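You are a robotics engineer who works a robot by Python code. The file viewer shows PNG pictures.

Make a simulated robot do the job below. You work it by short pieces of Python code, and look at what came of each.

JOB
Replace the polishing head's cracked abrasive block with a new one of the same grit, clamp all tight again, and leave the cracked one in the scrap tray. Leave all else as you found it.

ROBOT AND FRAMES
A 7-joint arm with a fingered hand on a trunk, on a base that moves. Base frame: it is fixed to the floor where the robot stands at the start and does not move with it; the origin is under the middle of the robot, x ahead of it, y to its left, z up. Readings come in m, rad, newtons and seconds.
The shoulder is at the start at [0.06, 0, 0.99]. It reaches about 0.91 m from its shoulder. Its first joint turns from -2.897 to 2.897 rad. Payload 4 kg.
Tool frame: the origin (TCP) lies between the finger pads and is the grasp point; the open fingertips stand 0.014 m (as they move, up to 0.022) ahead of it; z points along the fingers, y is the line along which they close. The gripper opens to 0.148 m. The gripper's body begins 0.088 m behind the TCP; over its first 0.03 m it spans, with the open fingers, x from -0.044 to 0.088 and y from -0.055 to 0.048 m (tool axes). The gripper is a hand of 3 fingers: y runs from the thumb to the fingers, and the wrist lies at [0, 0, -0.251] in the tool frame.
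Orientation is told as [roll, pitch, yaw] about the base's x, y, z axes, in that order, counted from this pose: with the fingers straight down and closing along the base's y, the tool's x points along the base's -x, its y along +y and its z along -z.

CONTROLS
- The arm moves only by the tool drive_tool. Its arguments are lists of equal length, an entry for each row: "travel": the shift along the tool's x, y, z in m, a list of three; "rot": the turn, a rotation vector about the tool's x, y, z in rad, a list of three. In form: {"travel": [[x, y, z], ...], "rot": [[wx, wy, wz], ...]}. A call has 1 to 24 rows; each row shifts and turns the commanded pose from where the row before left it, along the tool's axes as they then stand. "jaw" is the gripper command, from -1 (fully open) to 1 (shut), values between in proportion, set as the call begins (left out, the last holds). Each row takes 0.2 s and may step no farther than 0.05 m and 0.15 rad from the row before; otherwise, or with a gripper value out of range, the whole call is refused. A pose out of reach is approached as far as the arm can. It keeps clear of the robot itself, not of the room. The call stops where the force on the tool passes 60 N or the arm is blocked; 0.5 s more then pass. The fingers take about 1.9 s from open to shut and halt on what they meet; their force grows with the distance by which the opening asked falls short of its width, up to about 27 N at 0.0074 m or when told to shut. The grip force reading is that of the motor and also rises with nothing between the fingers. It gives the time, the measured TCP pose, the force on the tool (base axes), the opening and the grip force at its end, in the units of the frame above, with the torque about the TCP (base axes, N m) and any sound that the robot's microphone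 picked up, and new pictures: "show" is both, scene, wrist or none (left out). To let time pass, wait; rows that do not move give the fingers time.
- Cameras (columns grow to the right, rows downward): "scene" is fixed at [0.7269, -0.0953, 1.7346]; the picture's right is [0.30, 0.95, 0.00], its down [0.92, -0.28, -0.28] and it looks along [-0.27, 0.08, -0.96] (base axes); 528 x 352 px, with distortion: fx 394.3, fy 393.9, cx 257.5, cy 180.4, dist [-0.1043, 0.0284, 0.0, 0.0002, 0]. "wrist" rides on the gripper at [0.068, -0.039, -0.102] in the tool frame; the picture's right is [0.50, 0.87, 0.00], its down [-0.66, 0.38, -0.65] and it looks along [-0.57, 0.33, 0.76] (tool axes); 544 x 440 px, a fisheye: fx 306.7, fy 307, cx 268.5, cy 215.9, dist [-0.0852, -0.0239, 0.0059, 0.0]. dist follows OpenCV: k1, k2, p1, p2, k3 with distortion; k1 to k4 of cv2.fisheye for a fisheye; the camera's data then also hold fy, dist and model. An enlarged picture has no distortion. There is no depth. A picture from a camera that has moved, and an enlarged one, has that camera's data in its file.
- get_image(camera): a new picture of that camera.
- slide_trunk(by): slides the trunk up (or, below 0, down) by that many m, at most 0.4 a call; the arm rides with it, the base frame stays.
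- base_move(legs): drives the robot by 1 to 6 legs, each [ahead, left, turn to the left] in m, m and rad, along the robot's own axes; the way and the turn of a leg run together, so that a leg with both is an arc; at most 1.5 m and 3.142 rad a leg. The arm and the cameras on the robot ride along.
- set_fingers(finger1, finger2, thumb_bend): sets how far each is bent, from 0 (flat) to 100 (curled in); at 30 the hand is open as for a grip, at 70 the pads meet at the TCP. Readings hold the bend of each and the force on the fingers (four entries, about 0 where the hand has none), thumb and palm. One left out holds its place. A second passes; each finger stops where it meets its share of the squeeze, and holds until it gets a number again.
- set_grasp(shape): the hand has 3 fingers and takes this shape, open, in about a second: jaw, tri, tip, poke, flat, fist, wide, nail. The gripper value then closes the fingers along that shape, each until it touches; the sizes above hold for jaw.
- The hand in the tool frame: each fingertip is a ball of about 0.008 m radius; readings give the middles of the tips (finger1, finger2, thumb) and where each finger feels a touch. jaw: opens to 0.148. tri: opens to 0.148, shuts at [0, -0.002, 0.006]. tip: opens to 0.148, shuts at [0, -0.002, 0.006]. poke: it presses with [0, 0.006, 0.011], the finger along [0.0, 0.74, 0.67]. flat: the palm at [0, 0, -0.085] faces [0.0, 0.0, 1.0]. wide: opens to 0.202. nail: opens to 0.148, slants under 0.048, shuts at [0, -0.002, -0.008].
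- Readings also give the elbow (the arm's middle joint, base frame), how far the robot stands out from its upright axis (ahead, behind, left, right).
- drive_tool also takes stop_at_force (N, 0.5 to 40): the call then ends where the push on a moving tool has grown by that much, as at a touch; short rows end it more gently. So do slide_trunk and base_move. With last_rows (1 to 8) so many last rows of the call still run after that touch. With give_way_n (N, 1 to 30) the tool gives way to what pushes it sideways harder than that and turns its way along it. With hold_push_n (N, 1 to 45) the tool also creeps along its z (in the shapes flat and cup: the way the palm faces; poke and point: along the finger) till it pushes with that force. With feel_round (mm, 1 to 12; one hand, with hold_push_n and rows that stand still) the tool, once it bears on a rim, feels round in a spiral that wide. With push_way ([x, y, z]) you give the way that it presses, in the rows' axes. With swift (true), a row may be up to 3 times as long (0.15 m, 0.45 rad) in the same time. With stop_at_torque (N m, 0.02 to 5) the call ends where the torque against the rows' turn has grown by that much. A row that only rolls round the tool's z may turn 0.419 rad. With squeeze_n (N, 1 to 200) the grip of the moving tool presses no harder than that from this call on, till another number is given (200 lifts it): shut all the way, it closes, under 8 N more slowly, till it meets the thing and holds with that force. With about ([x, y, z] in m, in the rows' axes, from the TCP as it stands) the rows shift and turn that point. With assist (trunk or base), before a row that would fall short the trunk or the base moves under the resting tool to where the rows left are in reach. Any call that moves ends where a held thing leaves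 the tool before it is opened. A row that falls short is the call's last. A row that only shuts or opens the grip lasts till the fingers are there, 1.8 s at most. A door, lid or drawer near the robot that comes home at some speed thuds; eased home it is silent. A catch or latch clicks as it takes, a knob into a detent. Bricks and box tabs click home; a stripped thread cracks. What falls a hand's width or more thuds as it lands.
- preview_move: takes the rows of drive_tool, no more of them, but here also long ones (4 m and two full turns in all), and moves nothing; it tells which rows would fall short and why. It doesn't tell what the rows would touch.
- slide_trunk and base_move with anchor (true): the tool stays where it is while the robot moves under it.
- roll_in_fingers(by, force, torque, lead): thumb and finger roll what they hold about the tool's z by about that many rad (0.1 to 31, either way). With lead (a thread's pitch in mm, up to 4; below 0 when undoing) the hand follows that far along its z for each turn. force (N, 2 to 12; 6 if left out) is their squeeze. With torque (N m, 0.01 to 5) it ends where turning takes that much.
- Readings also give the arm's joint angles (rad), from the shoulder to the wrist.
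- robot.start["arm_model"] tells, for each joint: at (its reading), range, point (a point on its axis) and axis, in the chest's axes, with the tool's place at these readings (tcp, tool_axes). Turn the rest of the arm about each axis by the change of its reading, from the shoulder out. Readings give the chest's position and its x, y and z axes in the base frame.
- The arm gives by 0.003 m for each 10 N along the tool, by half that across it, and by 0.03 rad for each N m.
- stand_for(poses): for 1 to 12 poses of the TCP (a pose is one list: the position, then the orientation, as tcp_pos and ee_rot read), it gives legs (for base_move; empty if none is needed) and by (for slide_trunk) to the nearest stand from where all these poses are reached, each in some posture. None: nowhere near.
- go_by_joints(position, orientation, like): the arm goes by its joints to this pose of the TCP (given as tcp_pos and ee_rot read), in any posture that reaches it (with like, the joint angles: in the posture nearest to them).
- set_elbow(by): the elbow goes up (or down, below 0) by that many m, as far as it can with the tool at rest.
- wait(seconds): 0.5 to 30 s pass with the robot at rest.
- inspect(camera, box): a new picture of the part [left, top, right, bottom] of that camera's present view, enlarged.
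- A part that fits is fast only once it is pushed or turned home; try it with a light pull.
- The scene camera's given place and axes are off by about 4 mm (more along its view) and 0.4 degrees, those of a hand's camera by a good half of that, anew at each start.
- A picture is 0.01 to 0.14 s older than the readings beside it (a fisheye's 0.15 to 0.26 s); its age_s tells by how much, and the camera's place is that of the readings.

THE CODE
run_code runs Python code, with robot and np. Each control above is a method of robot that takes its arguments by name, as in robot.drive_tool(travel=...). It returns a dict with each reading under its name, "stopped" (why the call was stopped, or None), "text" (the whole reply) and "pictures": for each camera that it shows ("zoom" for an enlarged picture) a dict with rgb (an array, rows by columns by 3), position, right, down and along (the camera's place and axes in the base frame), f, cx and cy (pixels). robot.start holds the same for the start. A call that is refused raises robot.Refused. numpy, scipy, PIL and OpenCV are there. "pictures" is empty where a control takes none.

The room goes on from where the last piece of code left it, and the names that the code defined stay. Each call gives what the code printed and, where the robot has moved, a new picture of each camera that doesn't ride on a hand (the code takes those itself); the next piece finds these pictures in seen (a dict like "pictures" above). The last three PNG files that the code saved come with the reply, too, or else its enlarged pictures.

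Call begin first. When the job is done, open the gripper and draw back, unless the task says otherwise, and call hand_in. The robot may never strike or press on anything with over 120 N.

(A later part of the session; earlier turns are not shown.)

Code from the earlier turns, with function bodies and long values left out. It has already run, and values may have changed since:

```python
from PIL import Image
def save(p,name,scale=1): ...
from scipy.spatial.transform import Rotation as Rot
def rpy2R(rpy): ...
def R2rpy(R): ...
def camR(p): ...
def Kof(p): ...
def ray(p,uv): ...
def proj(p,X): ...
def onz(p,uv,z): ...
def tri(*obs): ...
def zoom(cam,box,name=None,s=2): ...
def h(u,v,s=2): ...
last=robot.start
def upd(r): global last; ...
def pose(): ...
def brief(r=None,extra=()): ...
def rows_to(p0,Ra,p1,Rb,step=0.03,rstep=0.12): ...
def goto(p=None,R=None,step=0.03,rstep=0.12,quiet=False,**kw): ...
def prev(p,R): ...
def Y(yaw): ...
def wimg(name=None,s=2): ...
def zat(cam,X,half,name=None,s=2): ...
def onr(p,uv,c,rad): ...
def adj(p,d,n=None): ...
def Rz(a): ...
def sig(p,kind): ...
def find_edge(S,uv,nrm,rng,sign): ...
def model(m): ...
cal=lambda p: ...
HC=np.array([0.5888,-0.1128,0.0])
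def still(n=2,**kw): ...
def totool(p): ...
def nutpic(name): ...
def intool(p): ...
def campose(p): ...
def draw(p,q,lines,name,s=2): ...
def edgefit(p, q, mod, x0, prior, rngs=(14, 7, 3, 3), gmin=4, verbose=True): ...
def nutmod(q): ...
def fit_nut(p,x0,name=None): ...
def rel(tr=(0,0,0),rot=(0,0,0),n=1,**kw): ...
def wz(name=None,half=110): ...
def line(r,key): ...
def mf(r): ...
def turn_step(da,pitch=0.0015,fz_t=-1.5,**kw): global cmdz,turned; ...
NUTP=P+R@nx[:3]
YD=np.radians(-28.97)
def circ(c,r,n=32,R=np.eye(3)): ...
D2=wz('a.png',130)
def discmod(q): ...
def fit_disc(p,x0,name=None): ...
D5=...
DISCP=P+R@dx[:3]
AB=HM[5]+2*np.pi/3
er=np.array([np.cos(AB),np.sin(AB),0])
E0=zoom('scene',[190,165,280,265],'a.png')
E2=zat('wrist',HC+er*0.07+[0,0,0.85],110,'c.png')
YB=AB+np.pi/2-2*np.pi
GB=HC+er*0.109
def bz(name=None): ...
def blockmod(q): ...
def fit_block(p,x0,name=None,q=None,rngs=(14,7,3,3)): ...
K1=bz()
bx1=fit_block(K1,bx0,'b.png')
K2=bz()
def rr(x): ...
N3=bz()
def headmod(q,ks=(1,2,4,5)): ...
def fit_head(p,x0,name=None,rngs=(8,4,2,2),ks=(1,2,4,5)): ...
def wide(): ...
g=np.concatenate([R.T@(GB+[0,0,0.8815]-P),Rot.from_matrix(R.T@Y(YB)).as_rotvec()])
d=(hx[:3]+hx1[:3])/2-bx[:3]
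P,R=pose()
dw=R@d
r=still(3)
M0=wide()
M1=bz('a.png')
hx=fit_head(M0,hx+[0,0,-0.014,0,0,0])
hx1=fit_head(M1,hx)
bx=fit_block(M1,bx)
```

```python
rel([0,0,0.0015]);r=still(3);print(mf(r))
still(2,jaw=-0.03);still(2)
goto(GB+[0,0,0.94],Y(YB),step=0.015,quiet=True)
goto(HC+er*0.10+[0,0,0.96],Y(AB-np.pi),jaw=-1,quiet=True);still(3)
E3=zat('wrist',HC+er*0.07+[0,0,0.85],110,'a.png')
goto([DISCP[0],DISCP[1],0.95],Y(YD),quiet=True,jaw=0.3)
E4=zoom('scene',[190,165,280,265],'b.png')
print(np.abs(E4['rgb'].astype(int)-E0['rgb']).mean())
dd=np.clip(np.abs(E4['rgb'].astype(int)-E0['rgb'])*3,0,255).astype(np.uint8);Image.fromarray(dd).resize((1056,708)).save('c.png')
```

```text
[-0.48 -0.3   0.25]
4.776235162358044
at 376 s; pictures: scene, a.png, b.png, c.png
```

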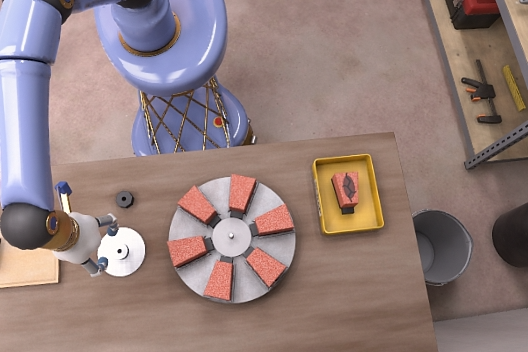

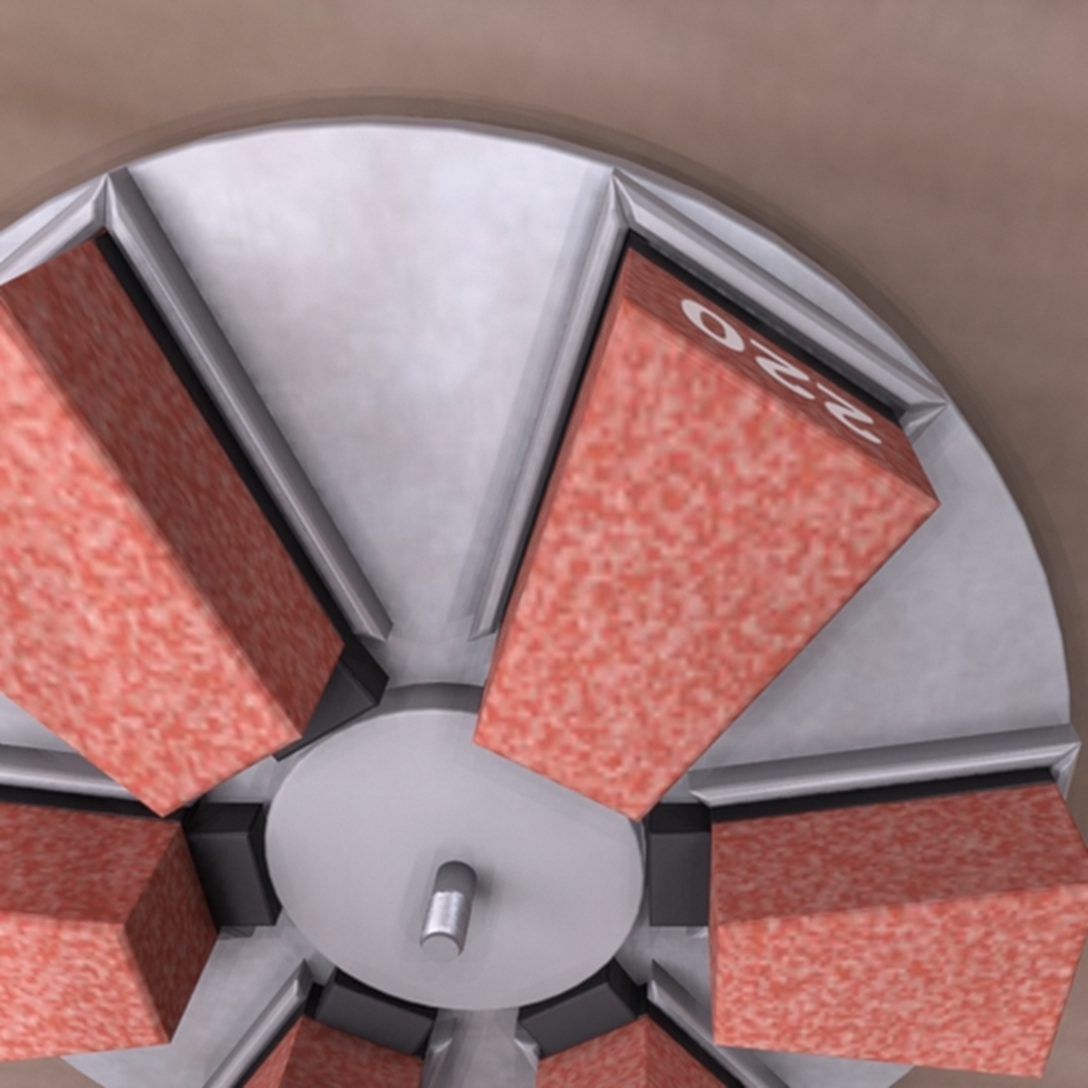

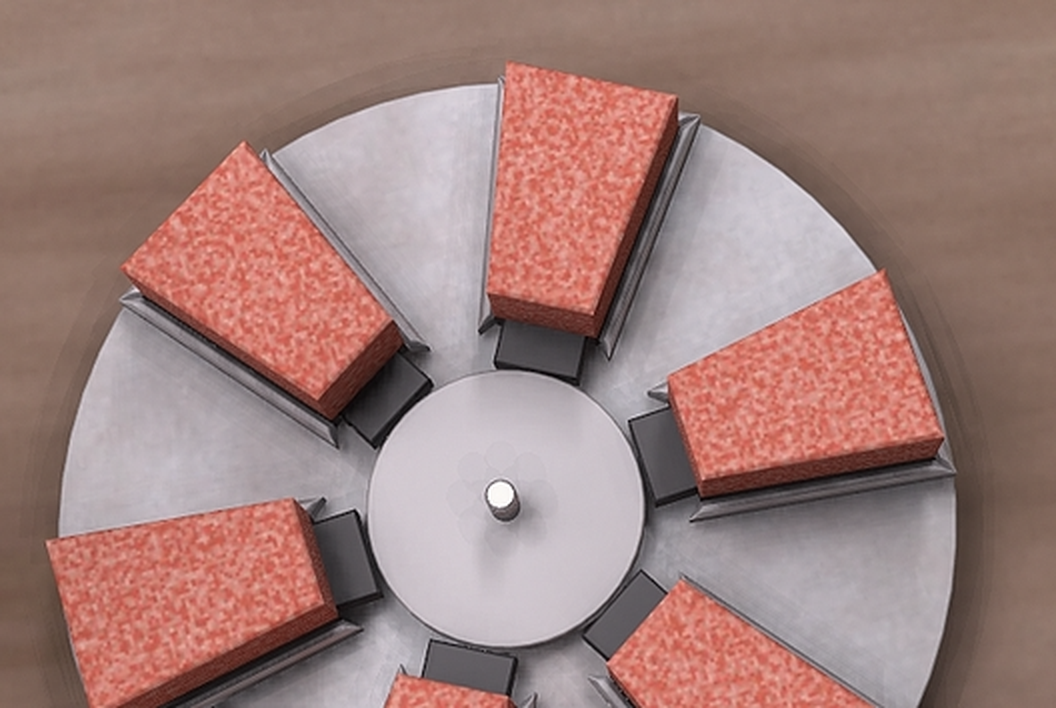

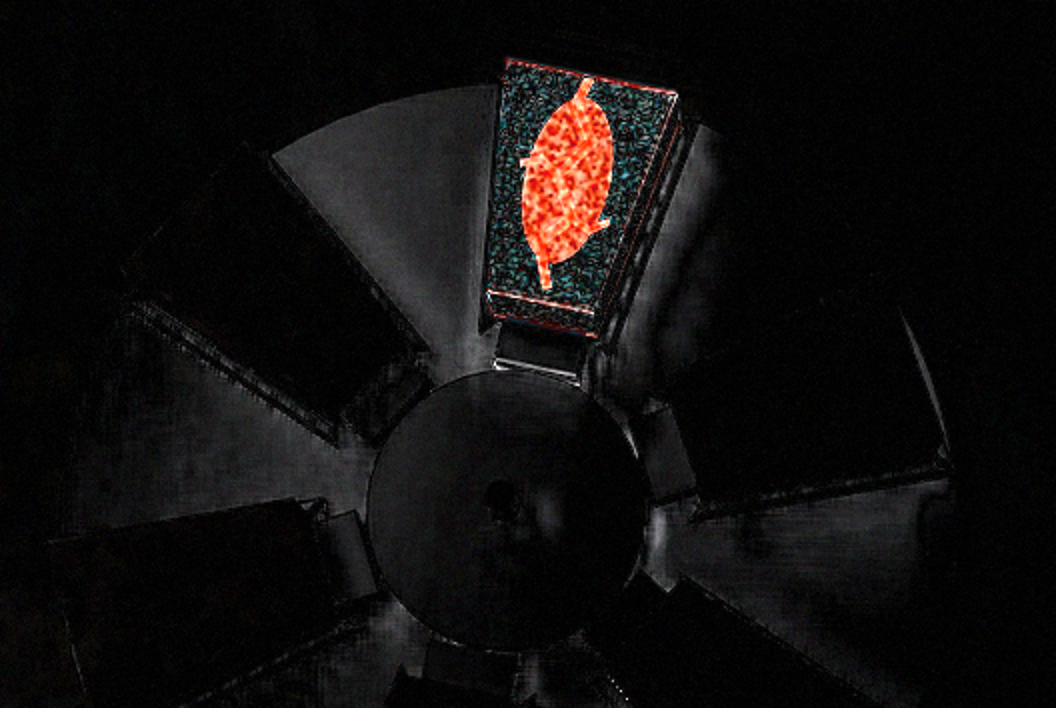

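```python
for E in (E2,E3):
    P,R=campose(E);g=np.concatenate([R.T@(GB+[0,0,0.8815]-P),Rot.from_matrix(R.T@Y(YB)).as_rotvec()])
    hx=fit_head(E,g,ks=(1,2,3,4,5));b=fit_block(E,hx,rngs=(6,3,2,2))
    Rh=Rot.from_rotvec(hx[3:]).as_matrix();print('rel',Rh.T@(b[:3]-hx[:3]),Rot.from_matrix(Rh.T@Rot.from_rotvec(b[3:]).as_matrix()).as_rotvec())
upd(robot.set_grasp(shape='tip'));still(1,jaw=0.3)
goto([DISCP[0],DISCP[1],0.85],Y(YD),quiet=True)
goto([DISCP[0],DISCP[1],0.828],Y(YD),step=0.005,stop_at_force=3);still(3)
D8=wz(None,130);dx=fit_disc(D8,[0,0,0.0115],'a.png')
```

```text
fit n 215 inl 175
pocket in tool [0.0072 0.0017 0.0783] rot [-0.0018 -0.0003  1.5735]
   fit n 71 inl 66
block in tool [0.0072 0.0018 0.0778] rot [0.0126 0.0033 1.5761]
rel [ 0.0001  0.     -0.0005] [ 0.0114 -0.0069  0.0025]
   fit n 216 inl 180
pocket in tool [0.0077 0.001  0.0784] rot [-0.0041 -0.0114  1.5686]
   fit n 85 inl 83
block in tool [0.0066 0.0014 0.0777] rot [ 0.0232 -0.0174  1.576 ]
rel [ 0.0004  0.0011 -0.0007] [ 0.0136 -0.0212  0.0074]
{'stopped': None, 't': 381.5, 'tcp_pos': [0.5415, -0.3714, 0.8302], 'ee_rot': [-0.002, -0.005, -0.505], 'contact_force': [-0.6, -0.9, 0.4], 'moment': [0.02, 0.0, -0.01], 'width': 0.0505, 'finger_force': 0.0}
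   > joints allow a turn about the tool's z of: [5.061, -2.094]
   fit n 49 inl 47
hub top in tool [ 0.0001 -0.0009  0.0127] tilt [0.0025 0.0098]
at 382 s; pictures: scene, a.png
```

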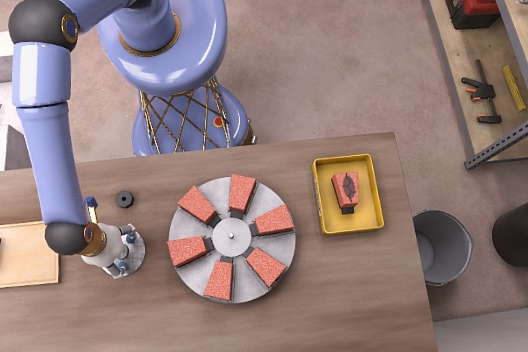

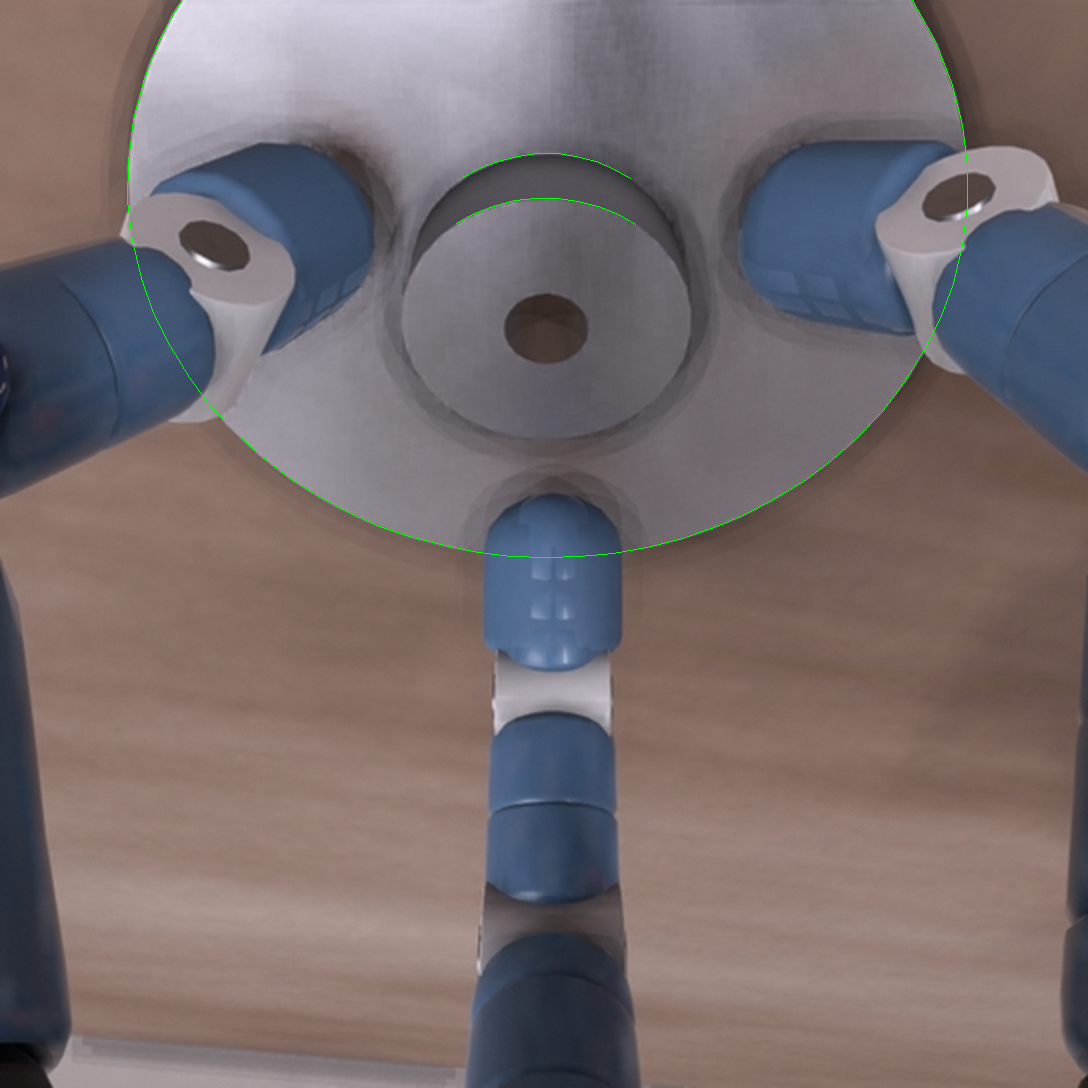

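```python
rel([0.001,-0.0012,0.004]);still(1,jaw=0.35)
r=rel([0,0,0.012],n=8,stop_at_force=2.5);brief(r)
rel([0,0,0.0003]);r=still(3);print(mf(r))
r=still(8,jaw=1,squeeze_n=18);brief(r,('finger forces',))
dx=fit_disc(wz(None,130),[-0.001,0,0.0035])
rel([0,0,-0.005],n=3);r=upd(robot.wait(seconds=2));brief(r,('finger forces',))
D9=wz(None,130);dx=fit_disc(D9,dx[:3],'a.png')
```

```text
{'stopped': "stopped in row 6: the force on the tool changed by as much as was asked; the commanded pose now lies on the row's line, as far along as the tool got", 't': 384.9, 'tcp_pos': [0.5404, -0.3726, 0.8189], 'ee_rot': [0.0, -0.005, -0.505], 'contact_force': [-0.4, 0.6, 0.6], 'moment': [-0.01, 0.02, -0.01], 'width': 0.047, 'finger_force': 0.0}
   > touch: [[0.0272, 0.0149, 0.0149], -, -]
   > joints allow a turn about the tool's z of: [5.061, -2.094]
   > stopped in row 6: the force on the tool changed by as much as was asked; the commanded pose now lies on the row's line, as far along as the tool got
[ 0.21 -0.23  0.34]
{'stopped': None, 't': 388.6, 'tcp_pos': [0.5406, -0.3728, 0.8186], 'ee_rot': [-0.002, -0.005, -0.505], 'contact_force': [0.9, -0.7, -0.4], 'moment': [-0.03, -0.02, -0.01], 'width': 0.0317, 'finger_force': 12.4, 'finger forces': [10.3, 12.0, 0.0, 0.0, 12.2, 0.1]}
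   > mean force: [0.52, -0.55, 0.18]
   > touch: [[0.0163, 0.0089, 0.0047], [-0.0175, 0.0092, 0.0062], [0.0012, -0.0182, 0.0055]]
   > joints allow a turn about the tool's z of: [5.061, -2.094]
   fit n 50 inl 49
hub top in tool [0.0001 0.001  0.0031] tilt [0.0021 0.0092]
{'stopped': None, 't': 391.4, 'tcp_pos': [0.5411, -0.3714, 0.8241], 'ee_rot': [-0.002, -0.005, -0.505], 'contact_force': [0.8, 0.2, -4.7], 'moment': [-0.04, 0.05, 0.01], 'width': 0.031, 'finger_force': 18.0, 'finger forces': [14.3, 16.2, 0.0, 0.1, 16.9, 0.1]}
   > mean force: [-0.13, -0.17, -4.92]
   > touch: [[0.0161, 0.0092, 0.004], [-0.0162, 0.0089, 0.0055], [0.0007, -0.0182, 0.0063]]
   fit n 50 inl 50
hub top in tool [0.0004 0.0006 0.0033] tilt [-0.0117  0.01  ]
at 391 s; pictures: scene, a.png
```

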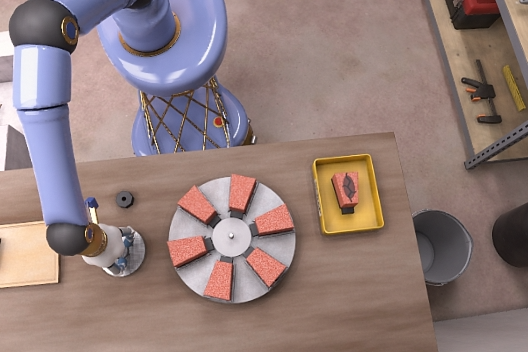

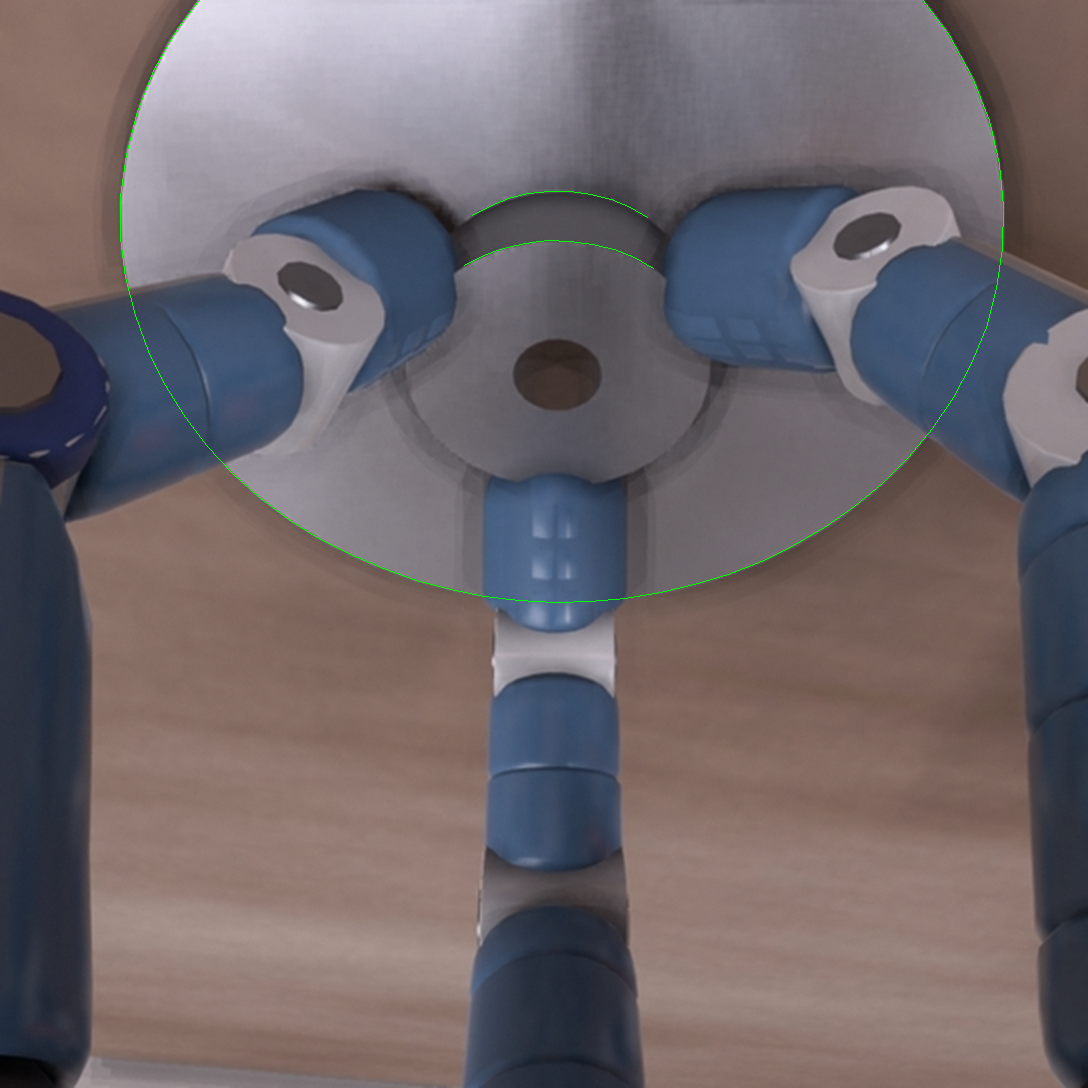

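```python
goto([0.541,-0.371,0.92],None,step=0.01,quiet=True)
goto([HC[0],HC[1],0.92],Y(YD),step=0.012,quiet=True)
goto([HC[0],HC[1],0.909],Y(YD),step=0.004,stop_at_force=3);still(3)
def wider(): return zoom('wrist',[90,30,450,380])
def fit_center(p,name=None,z=0.869,ks=(1,2,3,4,5)):
    P,R=campose(p);g=np.concatenate([R.T@(GB+[0,0,0.8815]-P),Rot.from_matrix(R.T@Y(YB)).as_rotvec()])
    hx=fit_head(p,g,name,rngs=(10,5,2,2),ks=ks);Rh=Rot.from_rotvec(hx[3:]).as_matrix()
    c=hx[:3]+Rh@np.array([0,0.109,0.8815-z]);print('axis point in tool',c,'axis',Rh[:,2]);return c,Rh[:,2]
print('ref D2');fit_center(D2,z=0.861);fit_disc(D2,[0,0,0.0035])
print('ref D5');fit_center(D5,z=0.867);fit_disc(D5,[0,0,0.0035])
print('now');O0=wider();c,ax=fit_center(O0,'a.png');O1=wz(None,130);fit_center(O1);dx=fit_disc(O1,dx[:3],'b.png');fit_disc(O0,dx[:3])
```

```text
{'stopped': None, 't': 399.5, 'tcp_pos': [0.5888, -0.1131, 0.9074], 'ee_rot': [0.0, 0.003, -0.509], 'contact_force': [0.1, -0.6, -5.3], 'moment': [-0.01, 0.02, 0.0], 'width': 0.0306, 'finger_force': 18.0}
   > touch: [[0.0161, 0.0078, 0.0046], [-0.015, 0.0094, 0.0065], [0.0006, -0.0179, 0.0067]]
   > joints allow a turn about the tool's z of: [4.363, -2.443]
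ref D2
   fit n 153 inl 130
pocket in tool [ 0.1082  0.002  -0.0162] rot [-0.0022  0.0037  1.5813]
axis point in tool [-0.0008  0.0009  0.0045] axis [0.001  0.0038 1.    ]
   fit n 48 inl 48
hub top in tool [-0.0011  0.0006  0.0034] tilt [0.003  0.0072]
ref D5
   fit n 148 inl 131
pocket in tool [ 0.1077  0.0006 -0.0084] rot [-0.0079  0.0018  1.5761]
axis point in tool [-0.0013  0.0001  0.0057] axis [-0.0039  0.0062  1.    ]
   fit n 47 inl 45
hub top in tool [-0.0012 -0.0004  0.0036] tilt [-0.0119  0.0198]
now
   fit n 234 inl 187
pocket in tool [0.1092 0.0008 0.0261] rot [ 0.0011 -0.001   1.5695]
axis point in tool [0.0002 0.001  0.0386] axis [ 0.0001 -0.0013  1.    ]
   fit n 127 inl 117
pocket in tool [0.1091 0.0003 0.0252] rot [0.0032 0.0021 1.5673]
axis point in tool [0.0001 0.0007 0.0381] axis [ 0.0033 -0.0007  1.    ]
   fit n 45 inl 44
hub top in tool [0.0005 0.0002 0.0036] tilt [-0.0099  0.0176]
   fit n 62 inl 56
hub top in tool [0.0006 0.     0.0036] tilt [-0.0129  0.0193]
at 400 s; pictures: scene, a.png, b.png
```

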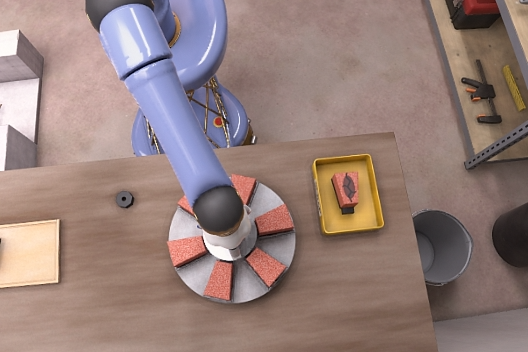

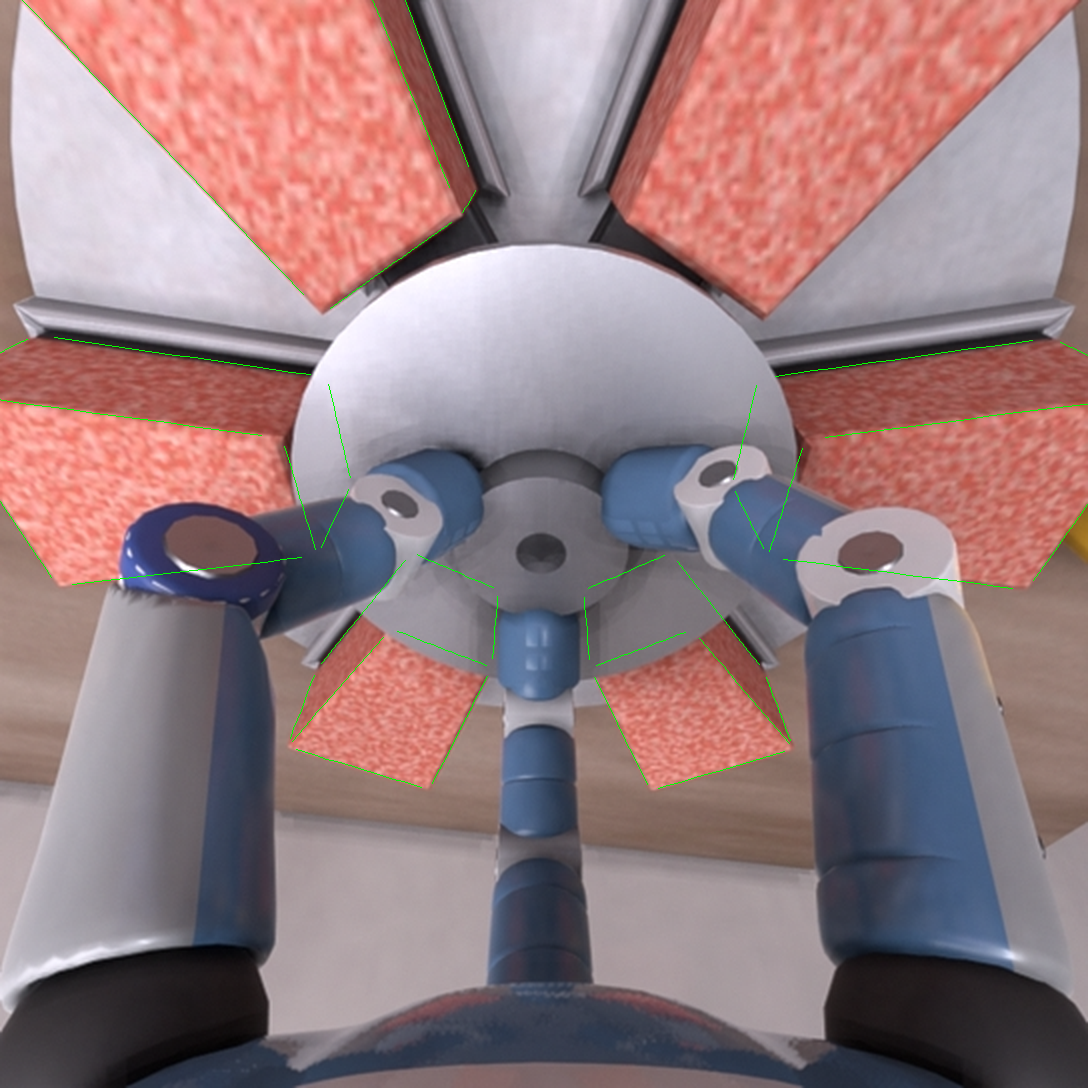

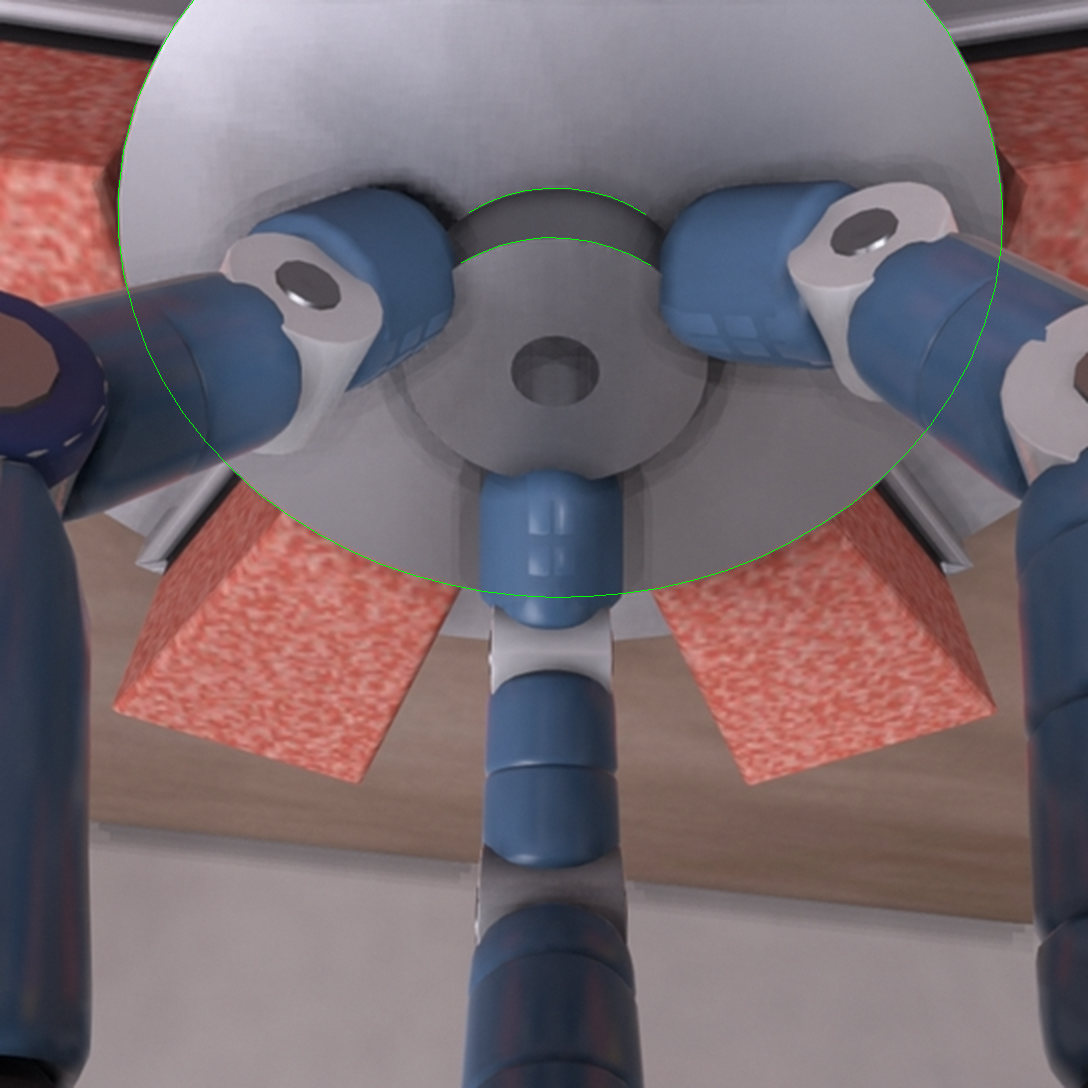

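```python
rel([-0.0004,0.0002,0])
r=rel([0,0,0.046],n=23,stop_at_force=3.5);brief(r);r=still(3);print(mf(r),r['moment'])
O1=wz('a.png',130);fit_center(O1,z=0.861);dx=fit_disc(O1,dx[:3])
```

```text
{'stopped': "stopped in row 23: the force on the tool changed by as much as was asked; the commanded pose now lies on the row's line, as far along as the tool got", 't': 405.9, 'tcp_pos': [0.5891, -0.1132, 0.8666], 'ee_rot': [-0.001, 0.002, -0.509], 'contact_force': [-0.2, -0.2, -3.5], 'moment': [-0.04, -0.04, 0.0], 'width': 0.0301, 'finger_force': 17.3}
   > touch: [[0.0164, 0.0079, 0.0051], [-0.0166, 0.009, 0.0056], [-0.0006, -0.0183, 0.0061]]
   > joints allow a turn about the tool's z of: [4.363, -2.443]
   > stopped in row 23: the force on the tool changed by as much as was asked; the commanded pose now lies on the row's line, as far along as the tool got
[-0.25  0.03 -3.79] [-0.03, 0.0, -0.01]
   fit n 137 inl 125
pocket in tool [ 0.1097 -0.0005 -0.0146] rot [-0.0099 -0.0011  1.5677]
axis point in tool [ 0.0006 -0.      0.0052] axis [-0.007   0.0056  1.    ]
   fit n 50 inl 48
hub top in tool [0.0007 0.0003 0.0037] tilt [0.0027 0.0036]
at 407 s; pictures: scene, a.png
```

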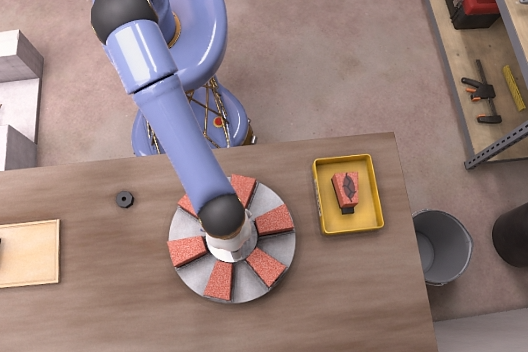

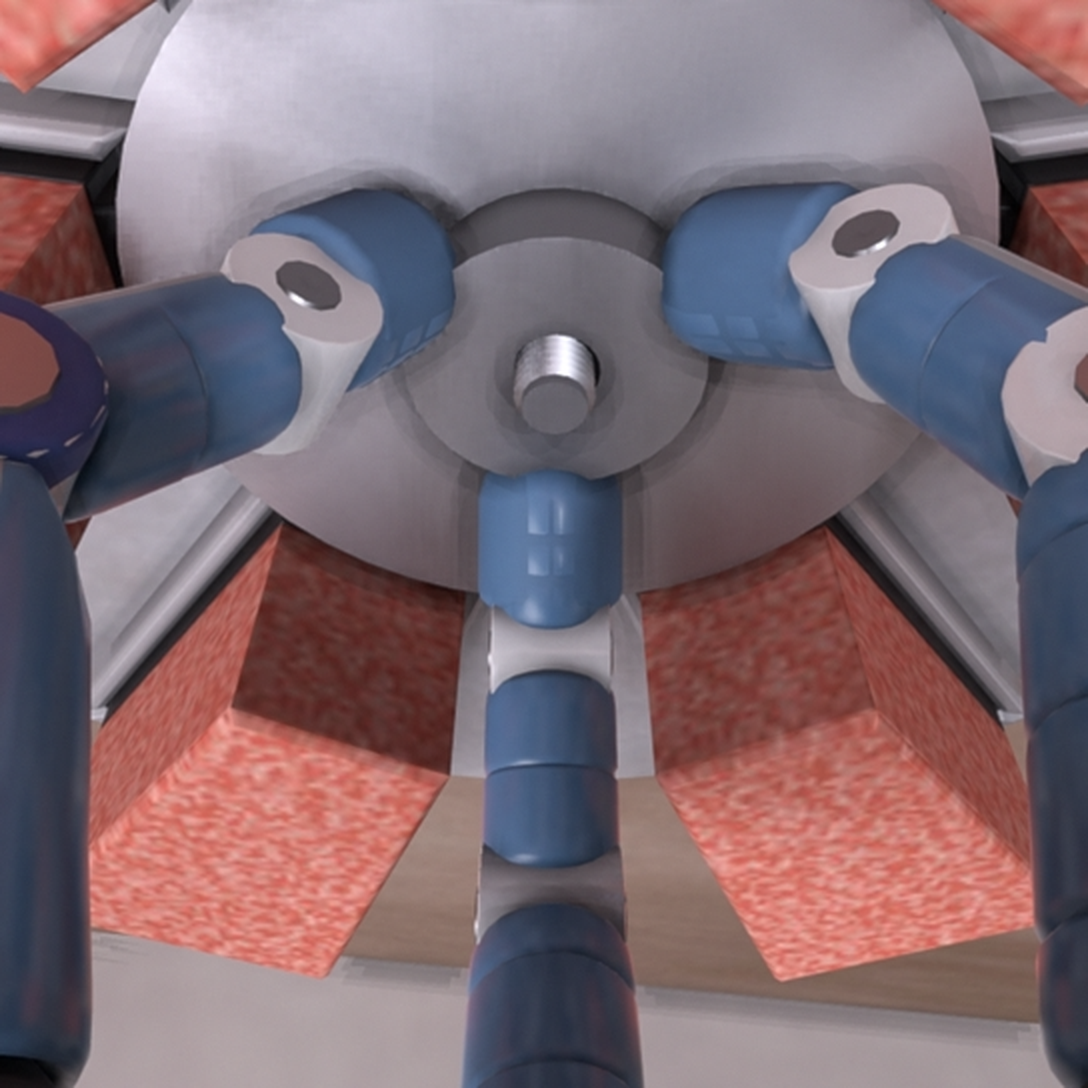

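```python
rel([0,0,0.001]);r=still(3);print(mf(r))
still(2,jaw=0.33);still(2)
O1=wz(None,130);fit_center(O1,z=0.861);dx=fit_disc(O1,dx[:3])
rel([0,0,-0.03],n=4);goto([HC[0],HC[1],0.93],Y(YD),quiet=True);still(2)
O2=zat('wrist',[HC[0],HC[1],0.86],100,'a.png')
YU=np.radians(20.1)
goto([NUTP[0],NUTP[1],0.93],Y(YU),quiet=True,jaw=0.25)
goto([NUTP[0],NUTP[1],0.835],Y(YU),step=0.015);still(3)
U0=wz(None,130);nx=fit_nut(U0,[0,0,0.019,0],'b.png')
```

```text
[ 0.2   1.15 -0.41]
   fit n 173 inl 156
pocket in tool [ 0.1099 -0.0001 -0.0151] rot [-0.0094 -0.001   1.5681]
axis point in tool [0.0008 0.0003 0.0047] axis [-0.0066  0.0054  1.    ]
   fit n 48 inl 47
hub top in tool [0.0007 0.0002 0.0033] tilt [0.0048 0.0012]
{'stopped': None, 't': 416.9, 'tcp_pos': [0.4224, -0.3367, 0.8348], 'ee_rot': [0.002, -0.001, 0.354], 'contact_force': [-0.1, -0.1, 0.3], 'moment': [0.0, -0.01, 0.02], 'width': 0.0552, 'finger_force': 0.2}
   > joints allow a turn about the tool's z of: [6.283, -1.571]
   fit n 103 inl 97
nut in tool [0.0009 0.0009 0.0204] ang 0.4 tilt [0.01   0.0075]
at 418 s; pictures: scene, a.png, b.png
```

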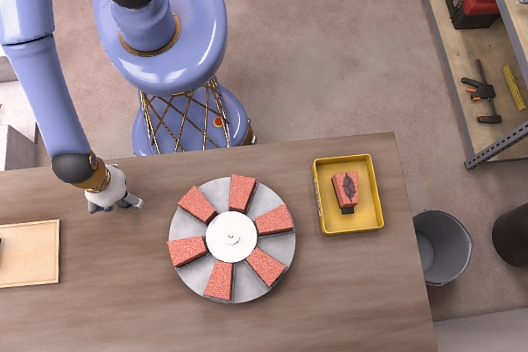

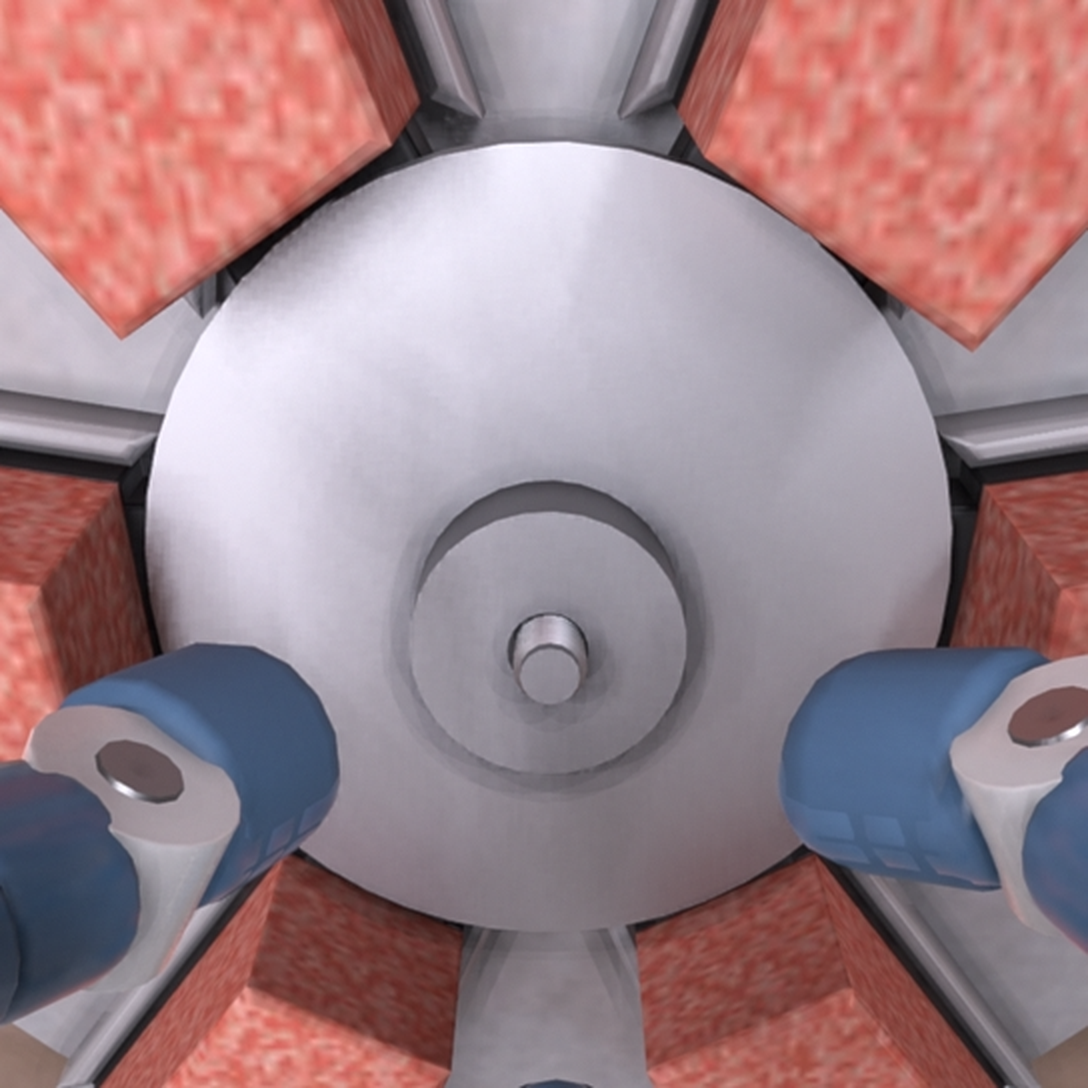

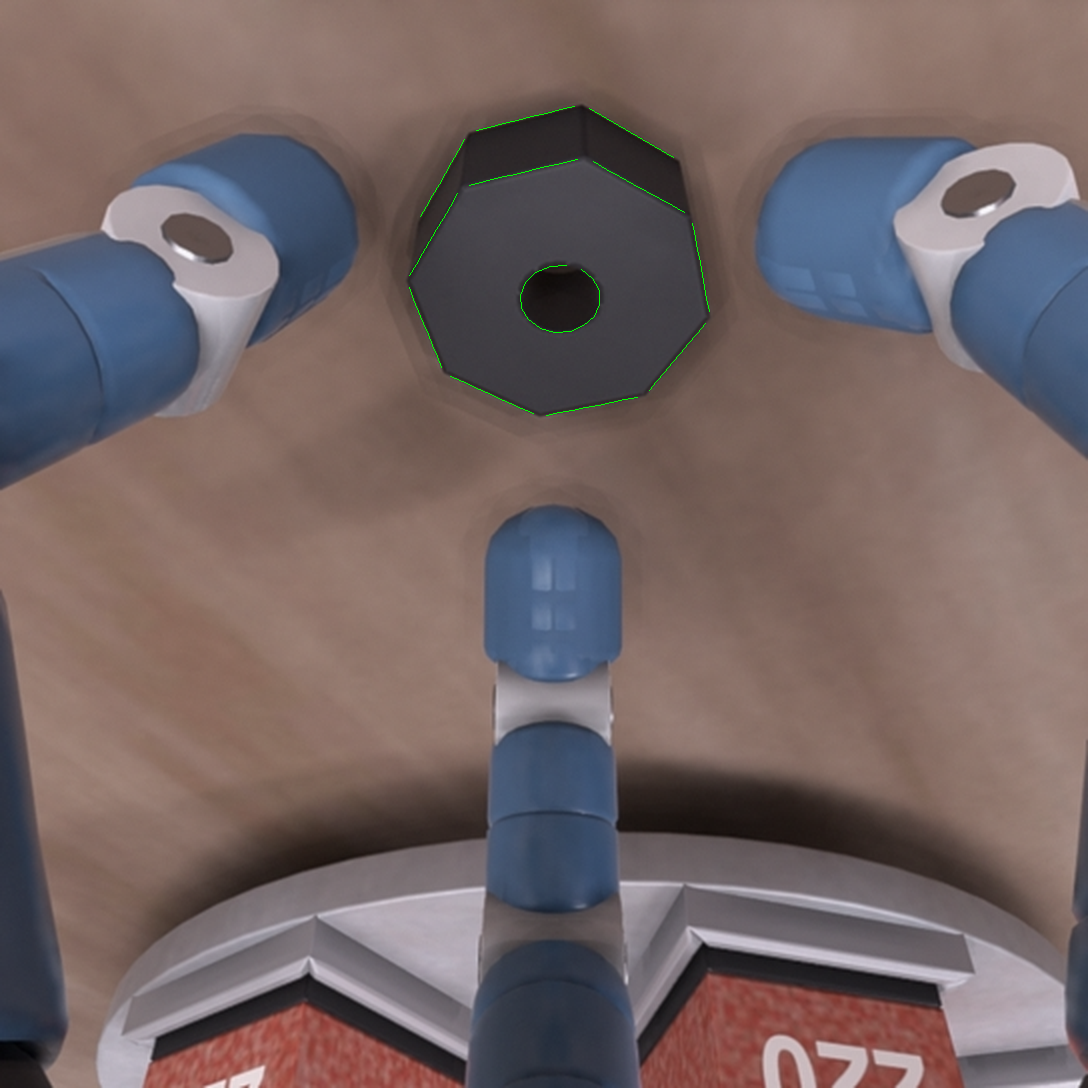

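```python
rel([0.0012,0.0005,0.012],n=2);still(1,jaw=0.35)
r=rel([0,0,0.012],n=8,stop_at_force=2.5);brief(r)
rel([0,0,-0.0004]);still(2)
nx=fit_nut(wz(None,130),[0,0,0.0,0])
r=still(8,jaw=1,squeeze_n=12);brief(r,('finger forces',))
nx=fit_nut(wz(None,130),nx[:4])
rel([0,0,-0.006],n=3);r=upd(robot.wait(seconds=2));brief(r,('finger forces',))
U1=wz(None,130);nx=fit_nut(U1,nx[:4],'a.png')
```

```text
{'stopped': "stopped in row 8: the force on the tool changed by as much as was asked; the commanded pose now lies on the row's line, as far along as the tool got", 't': 421.2, 'tcp_pos': [0.4229, -0.337, 0.8149], 'ee_rot': [0.0, -0.001, 0.354], 'contact_force': [0.3, 0.5, 1.5], 'moment': [0.0, 0.0, 0.02], 'width': 0.0487, 'finger_force': 0.0}
   > touch: [-, -, [-0.0002, -0.0344, 0.0148]]
   > joints allow a turn about the tool's z of: [6.283, -1.571]
   > stopped in row 8: the force on the tool changed by as much as was asked; the commanded pose now lies on the row's line, as far along as the tool got
   fit n 102 inl 92
nut in tool [ 0.0002  0.001  -0.0004] ang 0.5 tilt [0.0089 0.0038]
{'stopped': None, 't': 423.7, 'tcp_pos': [0.4229, -0.337, 0.8147], 'ee_rot': [0.0, -0.001, 0.354], 'contact_force': [0.5, -0.4, -0.5], 'moment': [-0.01, -0.02, -0.02], 'width': 0.0369, 'finger_force': 12.0, 'finger forces': [9.4, 9.2, 0.1, 0.0, 10.7, 0.0]}
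   > mean force: [0.08, -0.27, 0.93]
   > touch: [[0.0182, 0.0099, 0.0049], [-0.018, 0.009, 0.006], [0.0, -0.0203, 0.0055]]
   > joints allow a turn about the tool's z of: [6.283, -1.571]
   fit n 99 inl 90
nut in tool [ 0.0002  0.001  -0.0009] ang 0.6 tilt [0.0044 0.0035]
{'stopped': None, 't': 426.8, 'tcp_pos': [0.4232, -0.3363, 0.822], 'ee_rot': [0.002, -0.001, 0.354], 'contact_force': [0.0, -0.1, -0.4], 'moment': [-0.01, -0.02, 0.01], 'width': 0.0369, 'finger_force': 12.0, 'finger forces': [9.8, 9.1, 0.1, 0.1, 10.8, 0.0]}
   > mean force: [-0.02, 0.09, -0.34]
   > touch: [[0.0177, 0.01, 0.005], [-0.0174, 0.0089, 0.0046], [-0.0002, -0.0191, 0.0064]]
   fit n 97 inl 88
nut in tool [-0.      0.0011 -0.0005] ang 0.2 tilt [-0.0002 -0.0032]
at 427 s; pictures: scene, a.png
```

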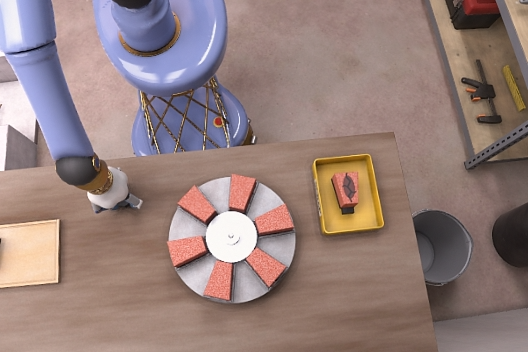

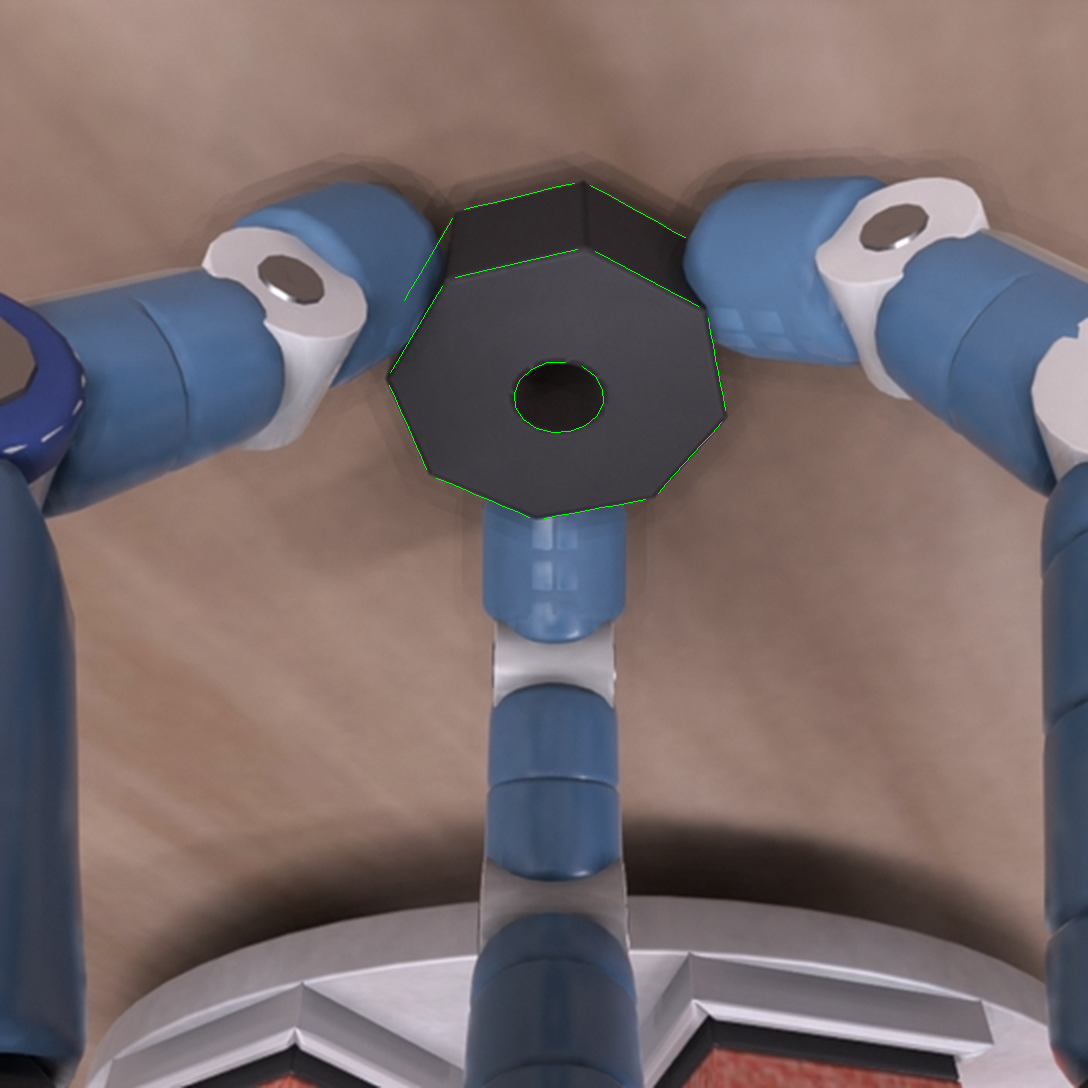

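```python
goto([NUTP[0],NUTP[1],0.925],None,step=0.015,quiet=True)
goto([HC[0],HC[1],0.925],Y(np.radians(-100)),step=0.015,quiet=True)
goto([HC[0],HC[1],0.895],Y(np.radians(-190)),step=0.008,quiet=True);still(3)
rec=[]
for i in range(4):
    if i: rel(rot=[0,0,-np.pi/2],n=8);still(4)
    O0=wider();c,ax=fit_center(O0);nx=fit_nut(wz(None,130),nx[:4]);P,R=pose();rec.append((c,ax,P,R));print(last['tcp_pos'],last['ee_rot'],last['joint angles'])
A=np.vstack([np.hstack([np.eye(2),(R.T)[:2,:2]]) for c,ax,P,R in rec]);b=np.concatenate([c[:2] for c,ax,P,R in rec])
sol=np.linalg.lstsq(A,b,rcond=None)[0];print('axis in tool, world offset of stud',sol,A@sol-b)
wz('a.png',130)
```

```text
fit n 232 inl 209
pocket in tool [-0.1029 -0.036   0.0139] rot [-0.0019  0.0047 -1.2402]
axis point in tool [ 0.0002 -0.0006  0.0259] axis [ 0.0046 -0.0011  1.    ]
   fit n 91 inl 75
nut in tool [-0.0004  0.0002 -0.0002] ang 0.1 tilt [-0.001   0.0057]
[0.5894, -0.1147, 0.8968] [-0.001, 0.0, 2.966] [-0.305, 0.812, -0.358, 1.264, 0.286, 1.115, 1.667]
   fit n 251 inl 214
pocket in tool [ 0.0363 -0.103   0.0119] rot [0.0019 0.0027 0.326 ]
axis point in tool [0.0015 0.0002 0.0247] axis [ 0.003  -0.0015  1.    ]
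   fit n 93 inl 72
nut in tool [-0.0006  0.0002 -0.    ] ang 0.3 tilt [-0.0037  0.0064]
[0.5887, -0.1148, 0.8953] [-0.003, 0.002, -1.749] [-0.105, 0.785, -0.014, 1.264, 0.016, 1.093, 0.264]
   fit n 227 inl 200
pocket in tool [0.1035 0.0361 0.0142] rot [-0.0026 -0.0026  1.8964]
axis point in tool [0.0002 0.0012 0.0263] axis [-0.0031 -0.0005  1.    ]
   fit n 95 inl 83
nut in tool [-0.0001 -0.0003 -0.0004] ang 0.5 tilt [-0.0068 -0.0049]
[0.5885, -0.1149, 0.8947] [0.002, 0.003, -0.176] [0.093, 0.81, 0.326, 1.26, -0.257, 1.114, -1.143]
   fit n 202 inl 180
pocket in tool [-0.0358  0.104   0.0138] rot [ 0.0002  0.0074 -2.8164]
axis point in tool [-0.001   0.0007  0.0258] axis [ 0.0007 -0.0052  1.    ]
   fit n 90 inl 79
nut in tool [ 0.     -0.0005 -0.0005] ang -0.0 tilt [ 0.0007 -0.0007]
[0.5885, -0.1152, 0.8944] [0.0, 0.0, 1.39] [0.264, 0.876, 0.646, 1.262, -0.527, 1.169, -2.553]
axis in tool, world offset of stud [0.0002 0.0004 0.0001 0.0011] [-0.0001 -0.0001 -0.0002  0.0001  0.0001  0.0002  0.0001 -0.0002]
at 445 s; pictures: scene, a.png
```

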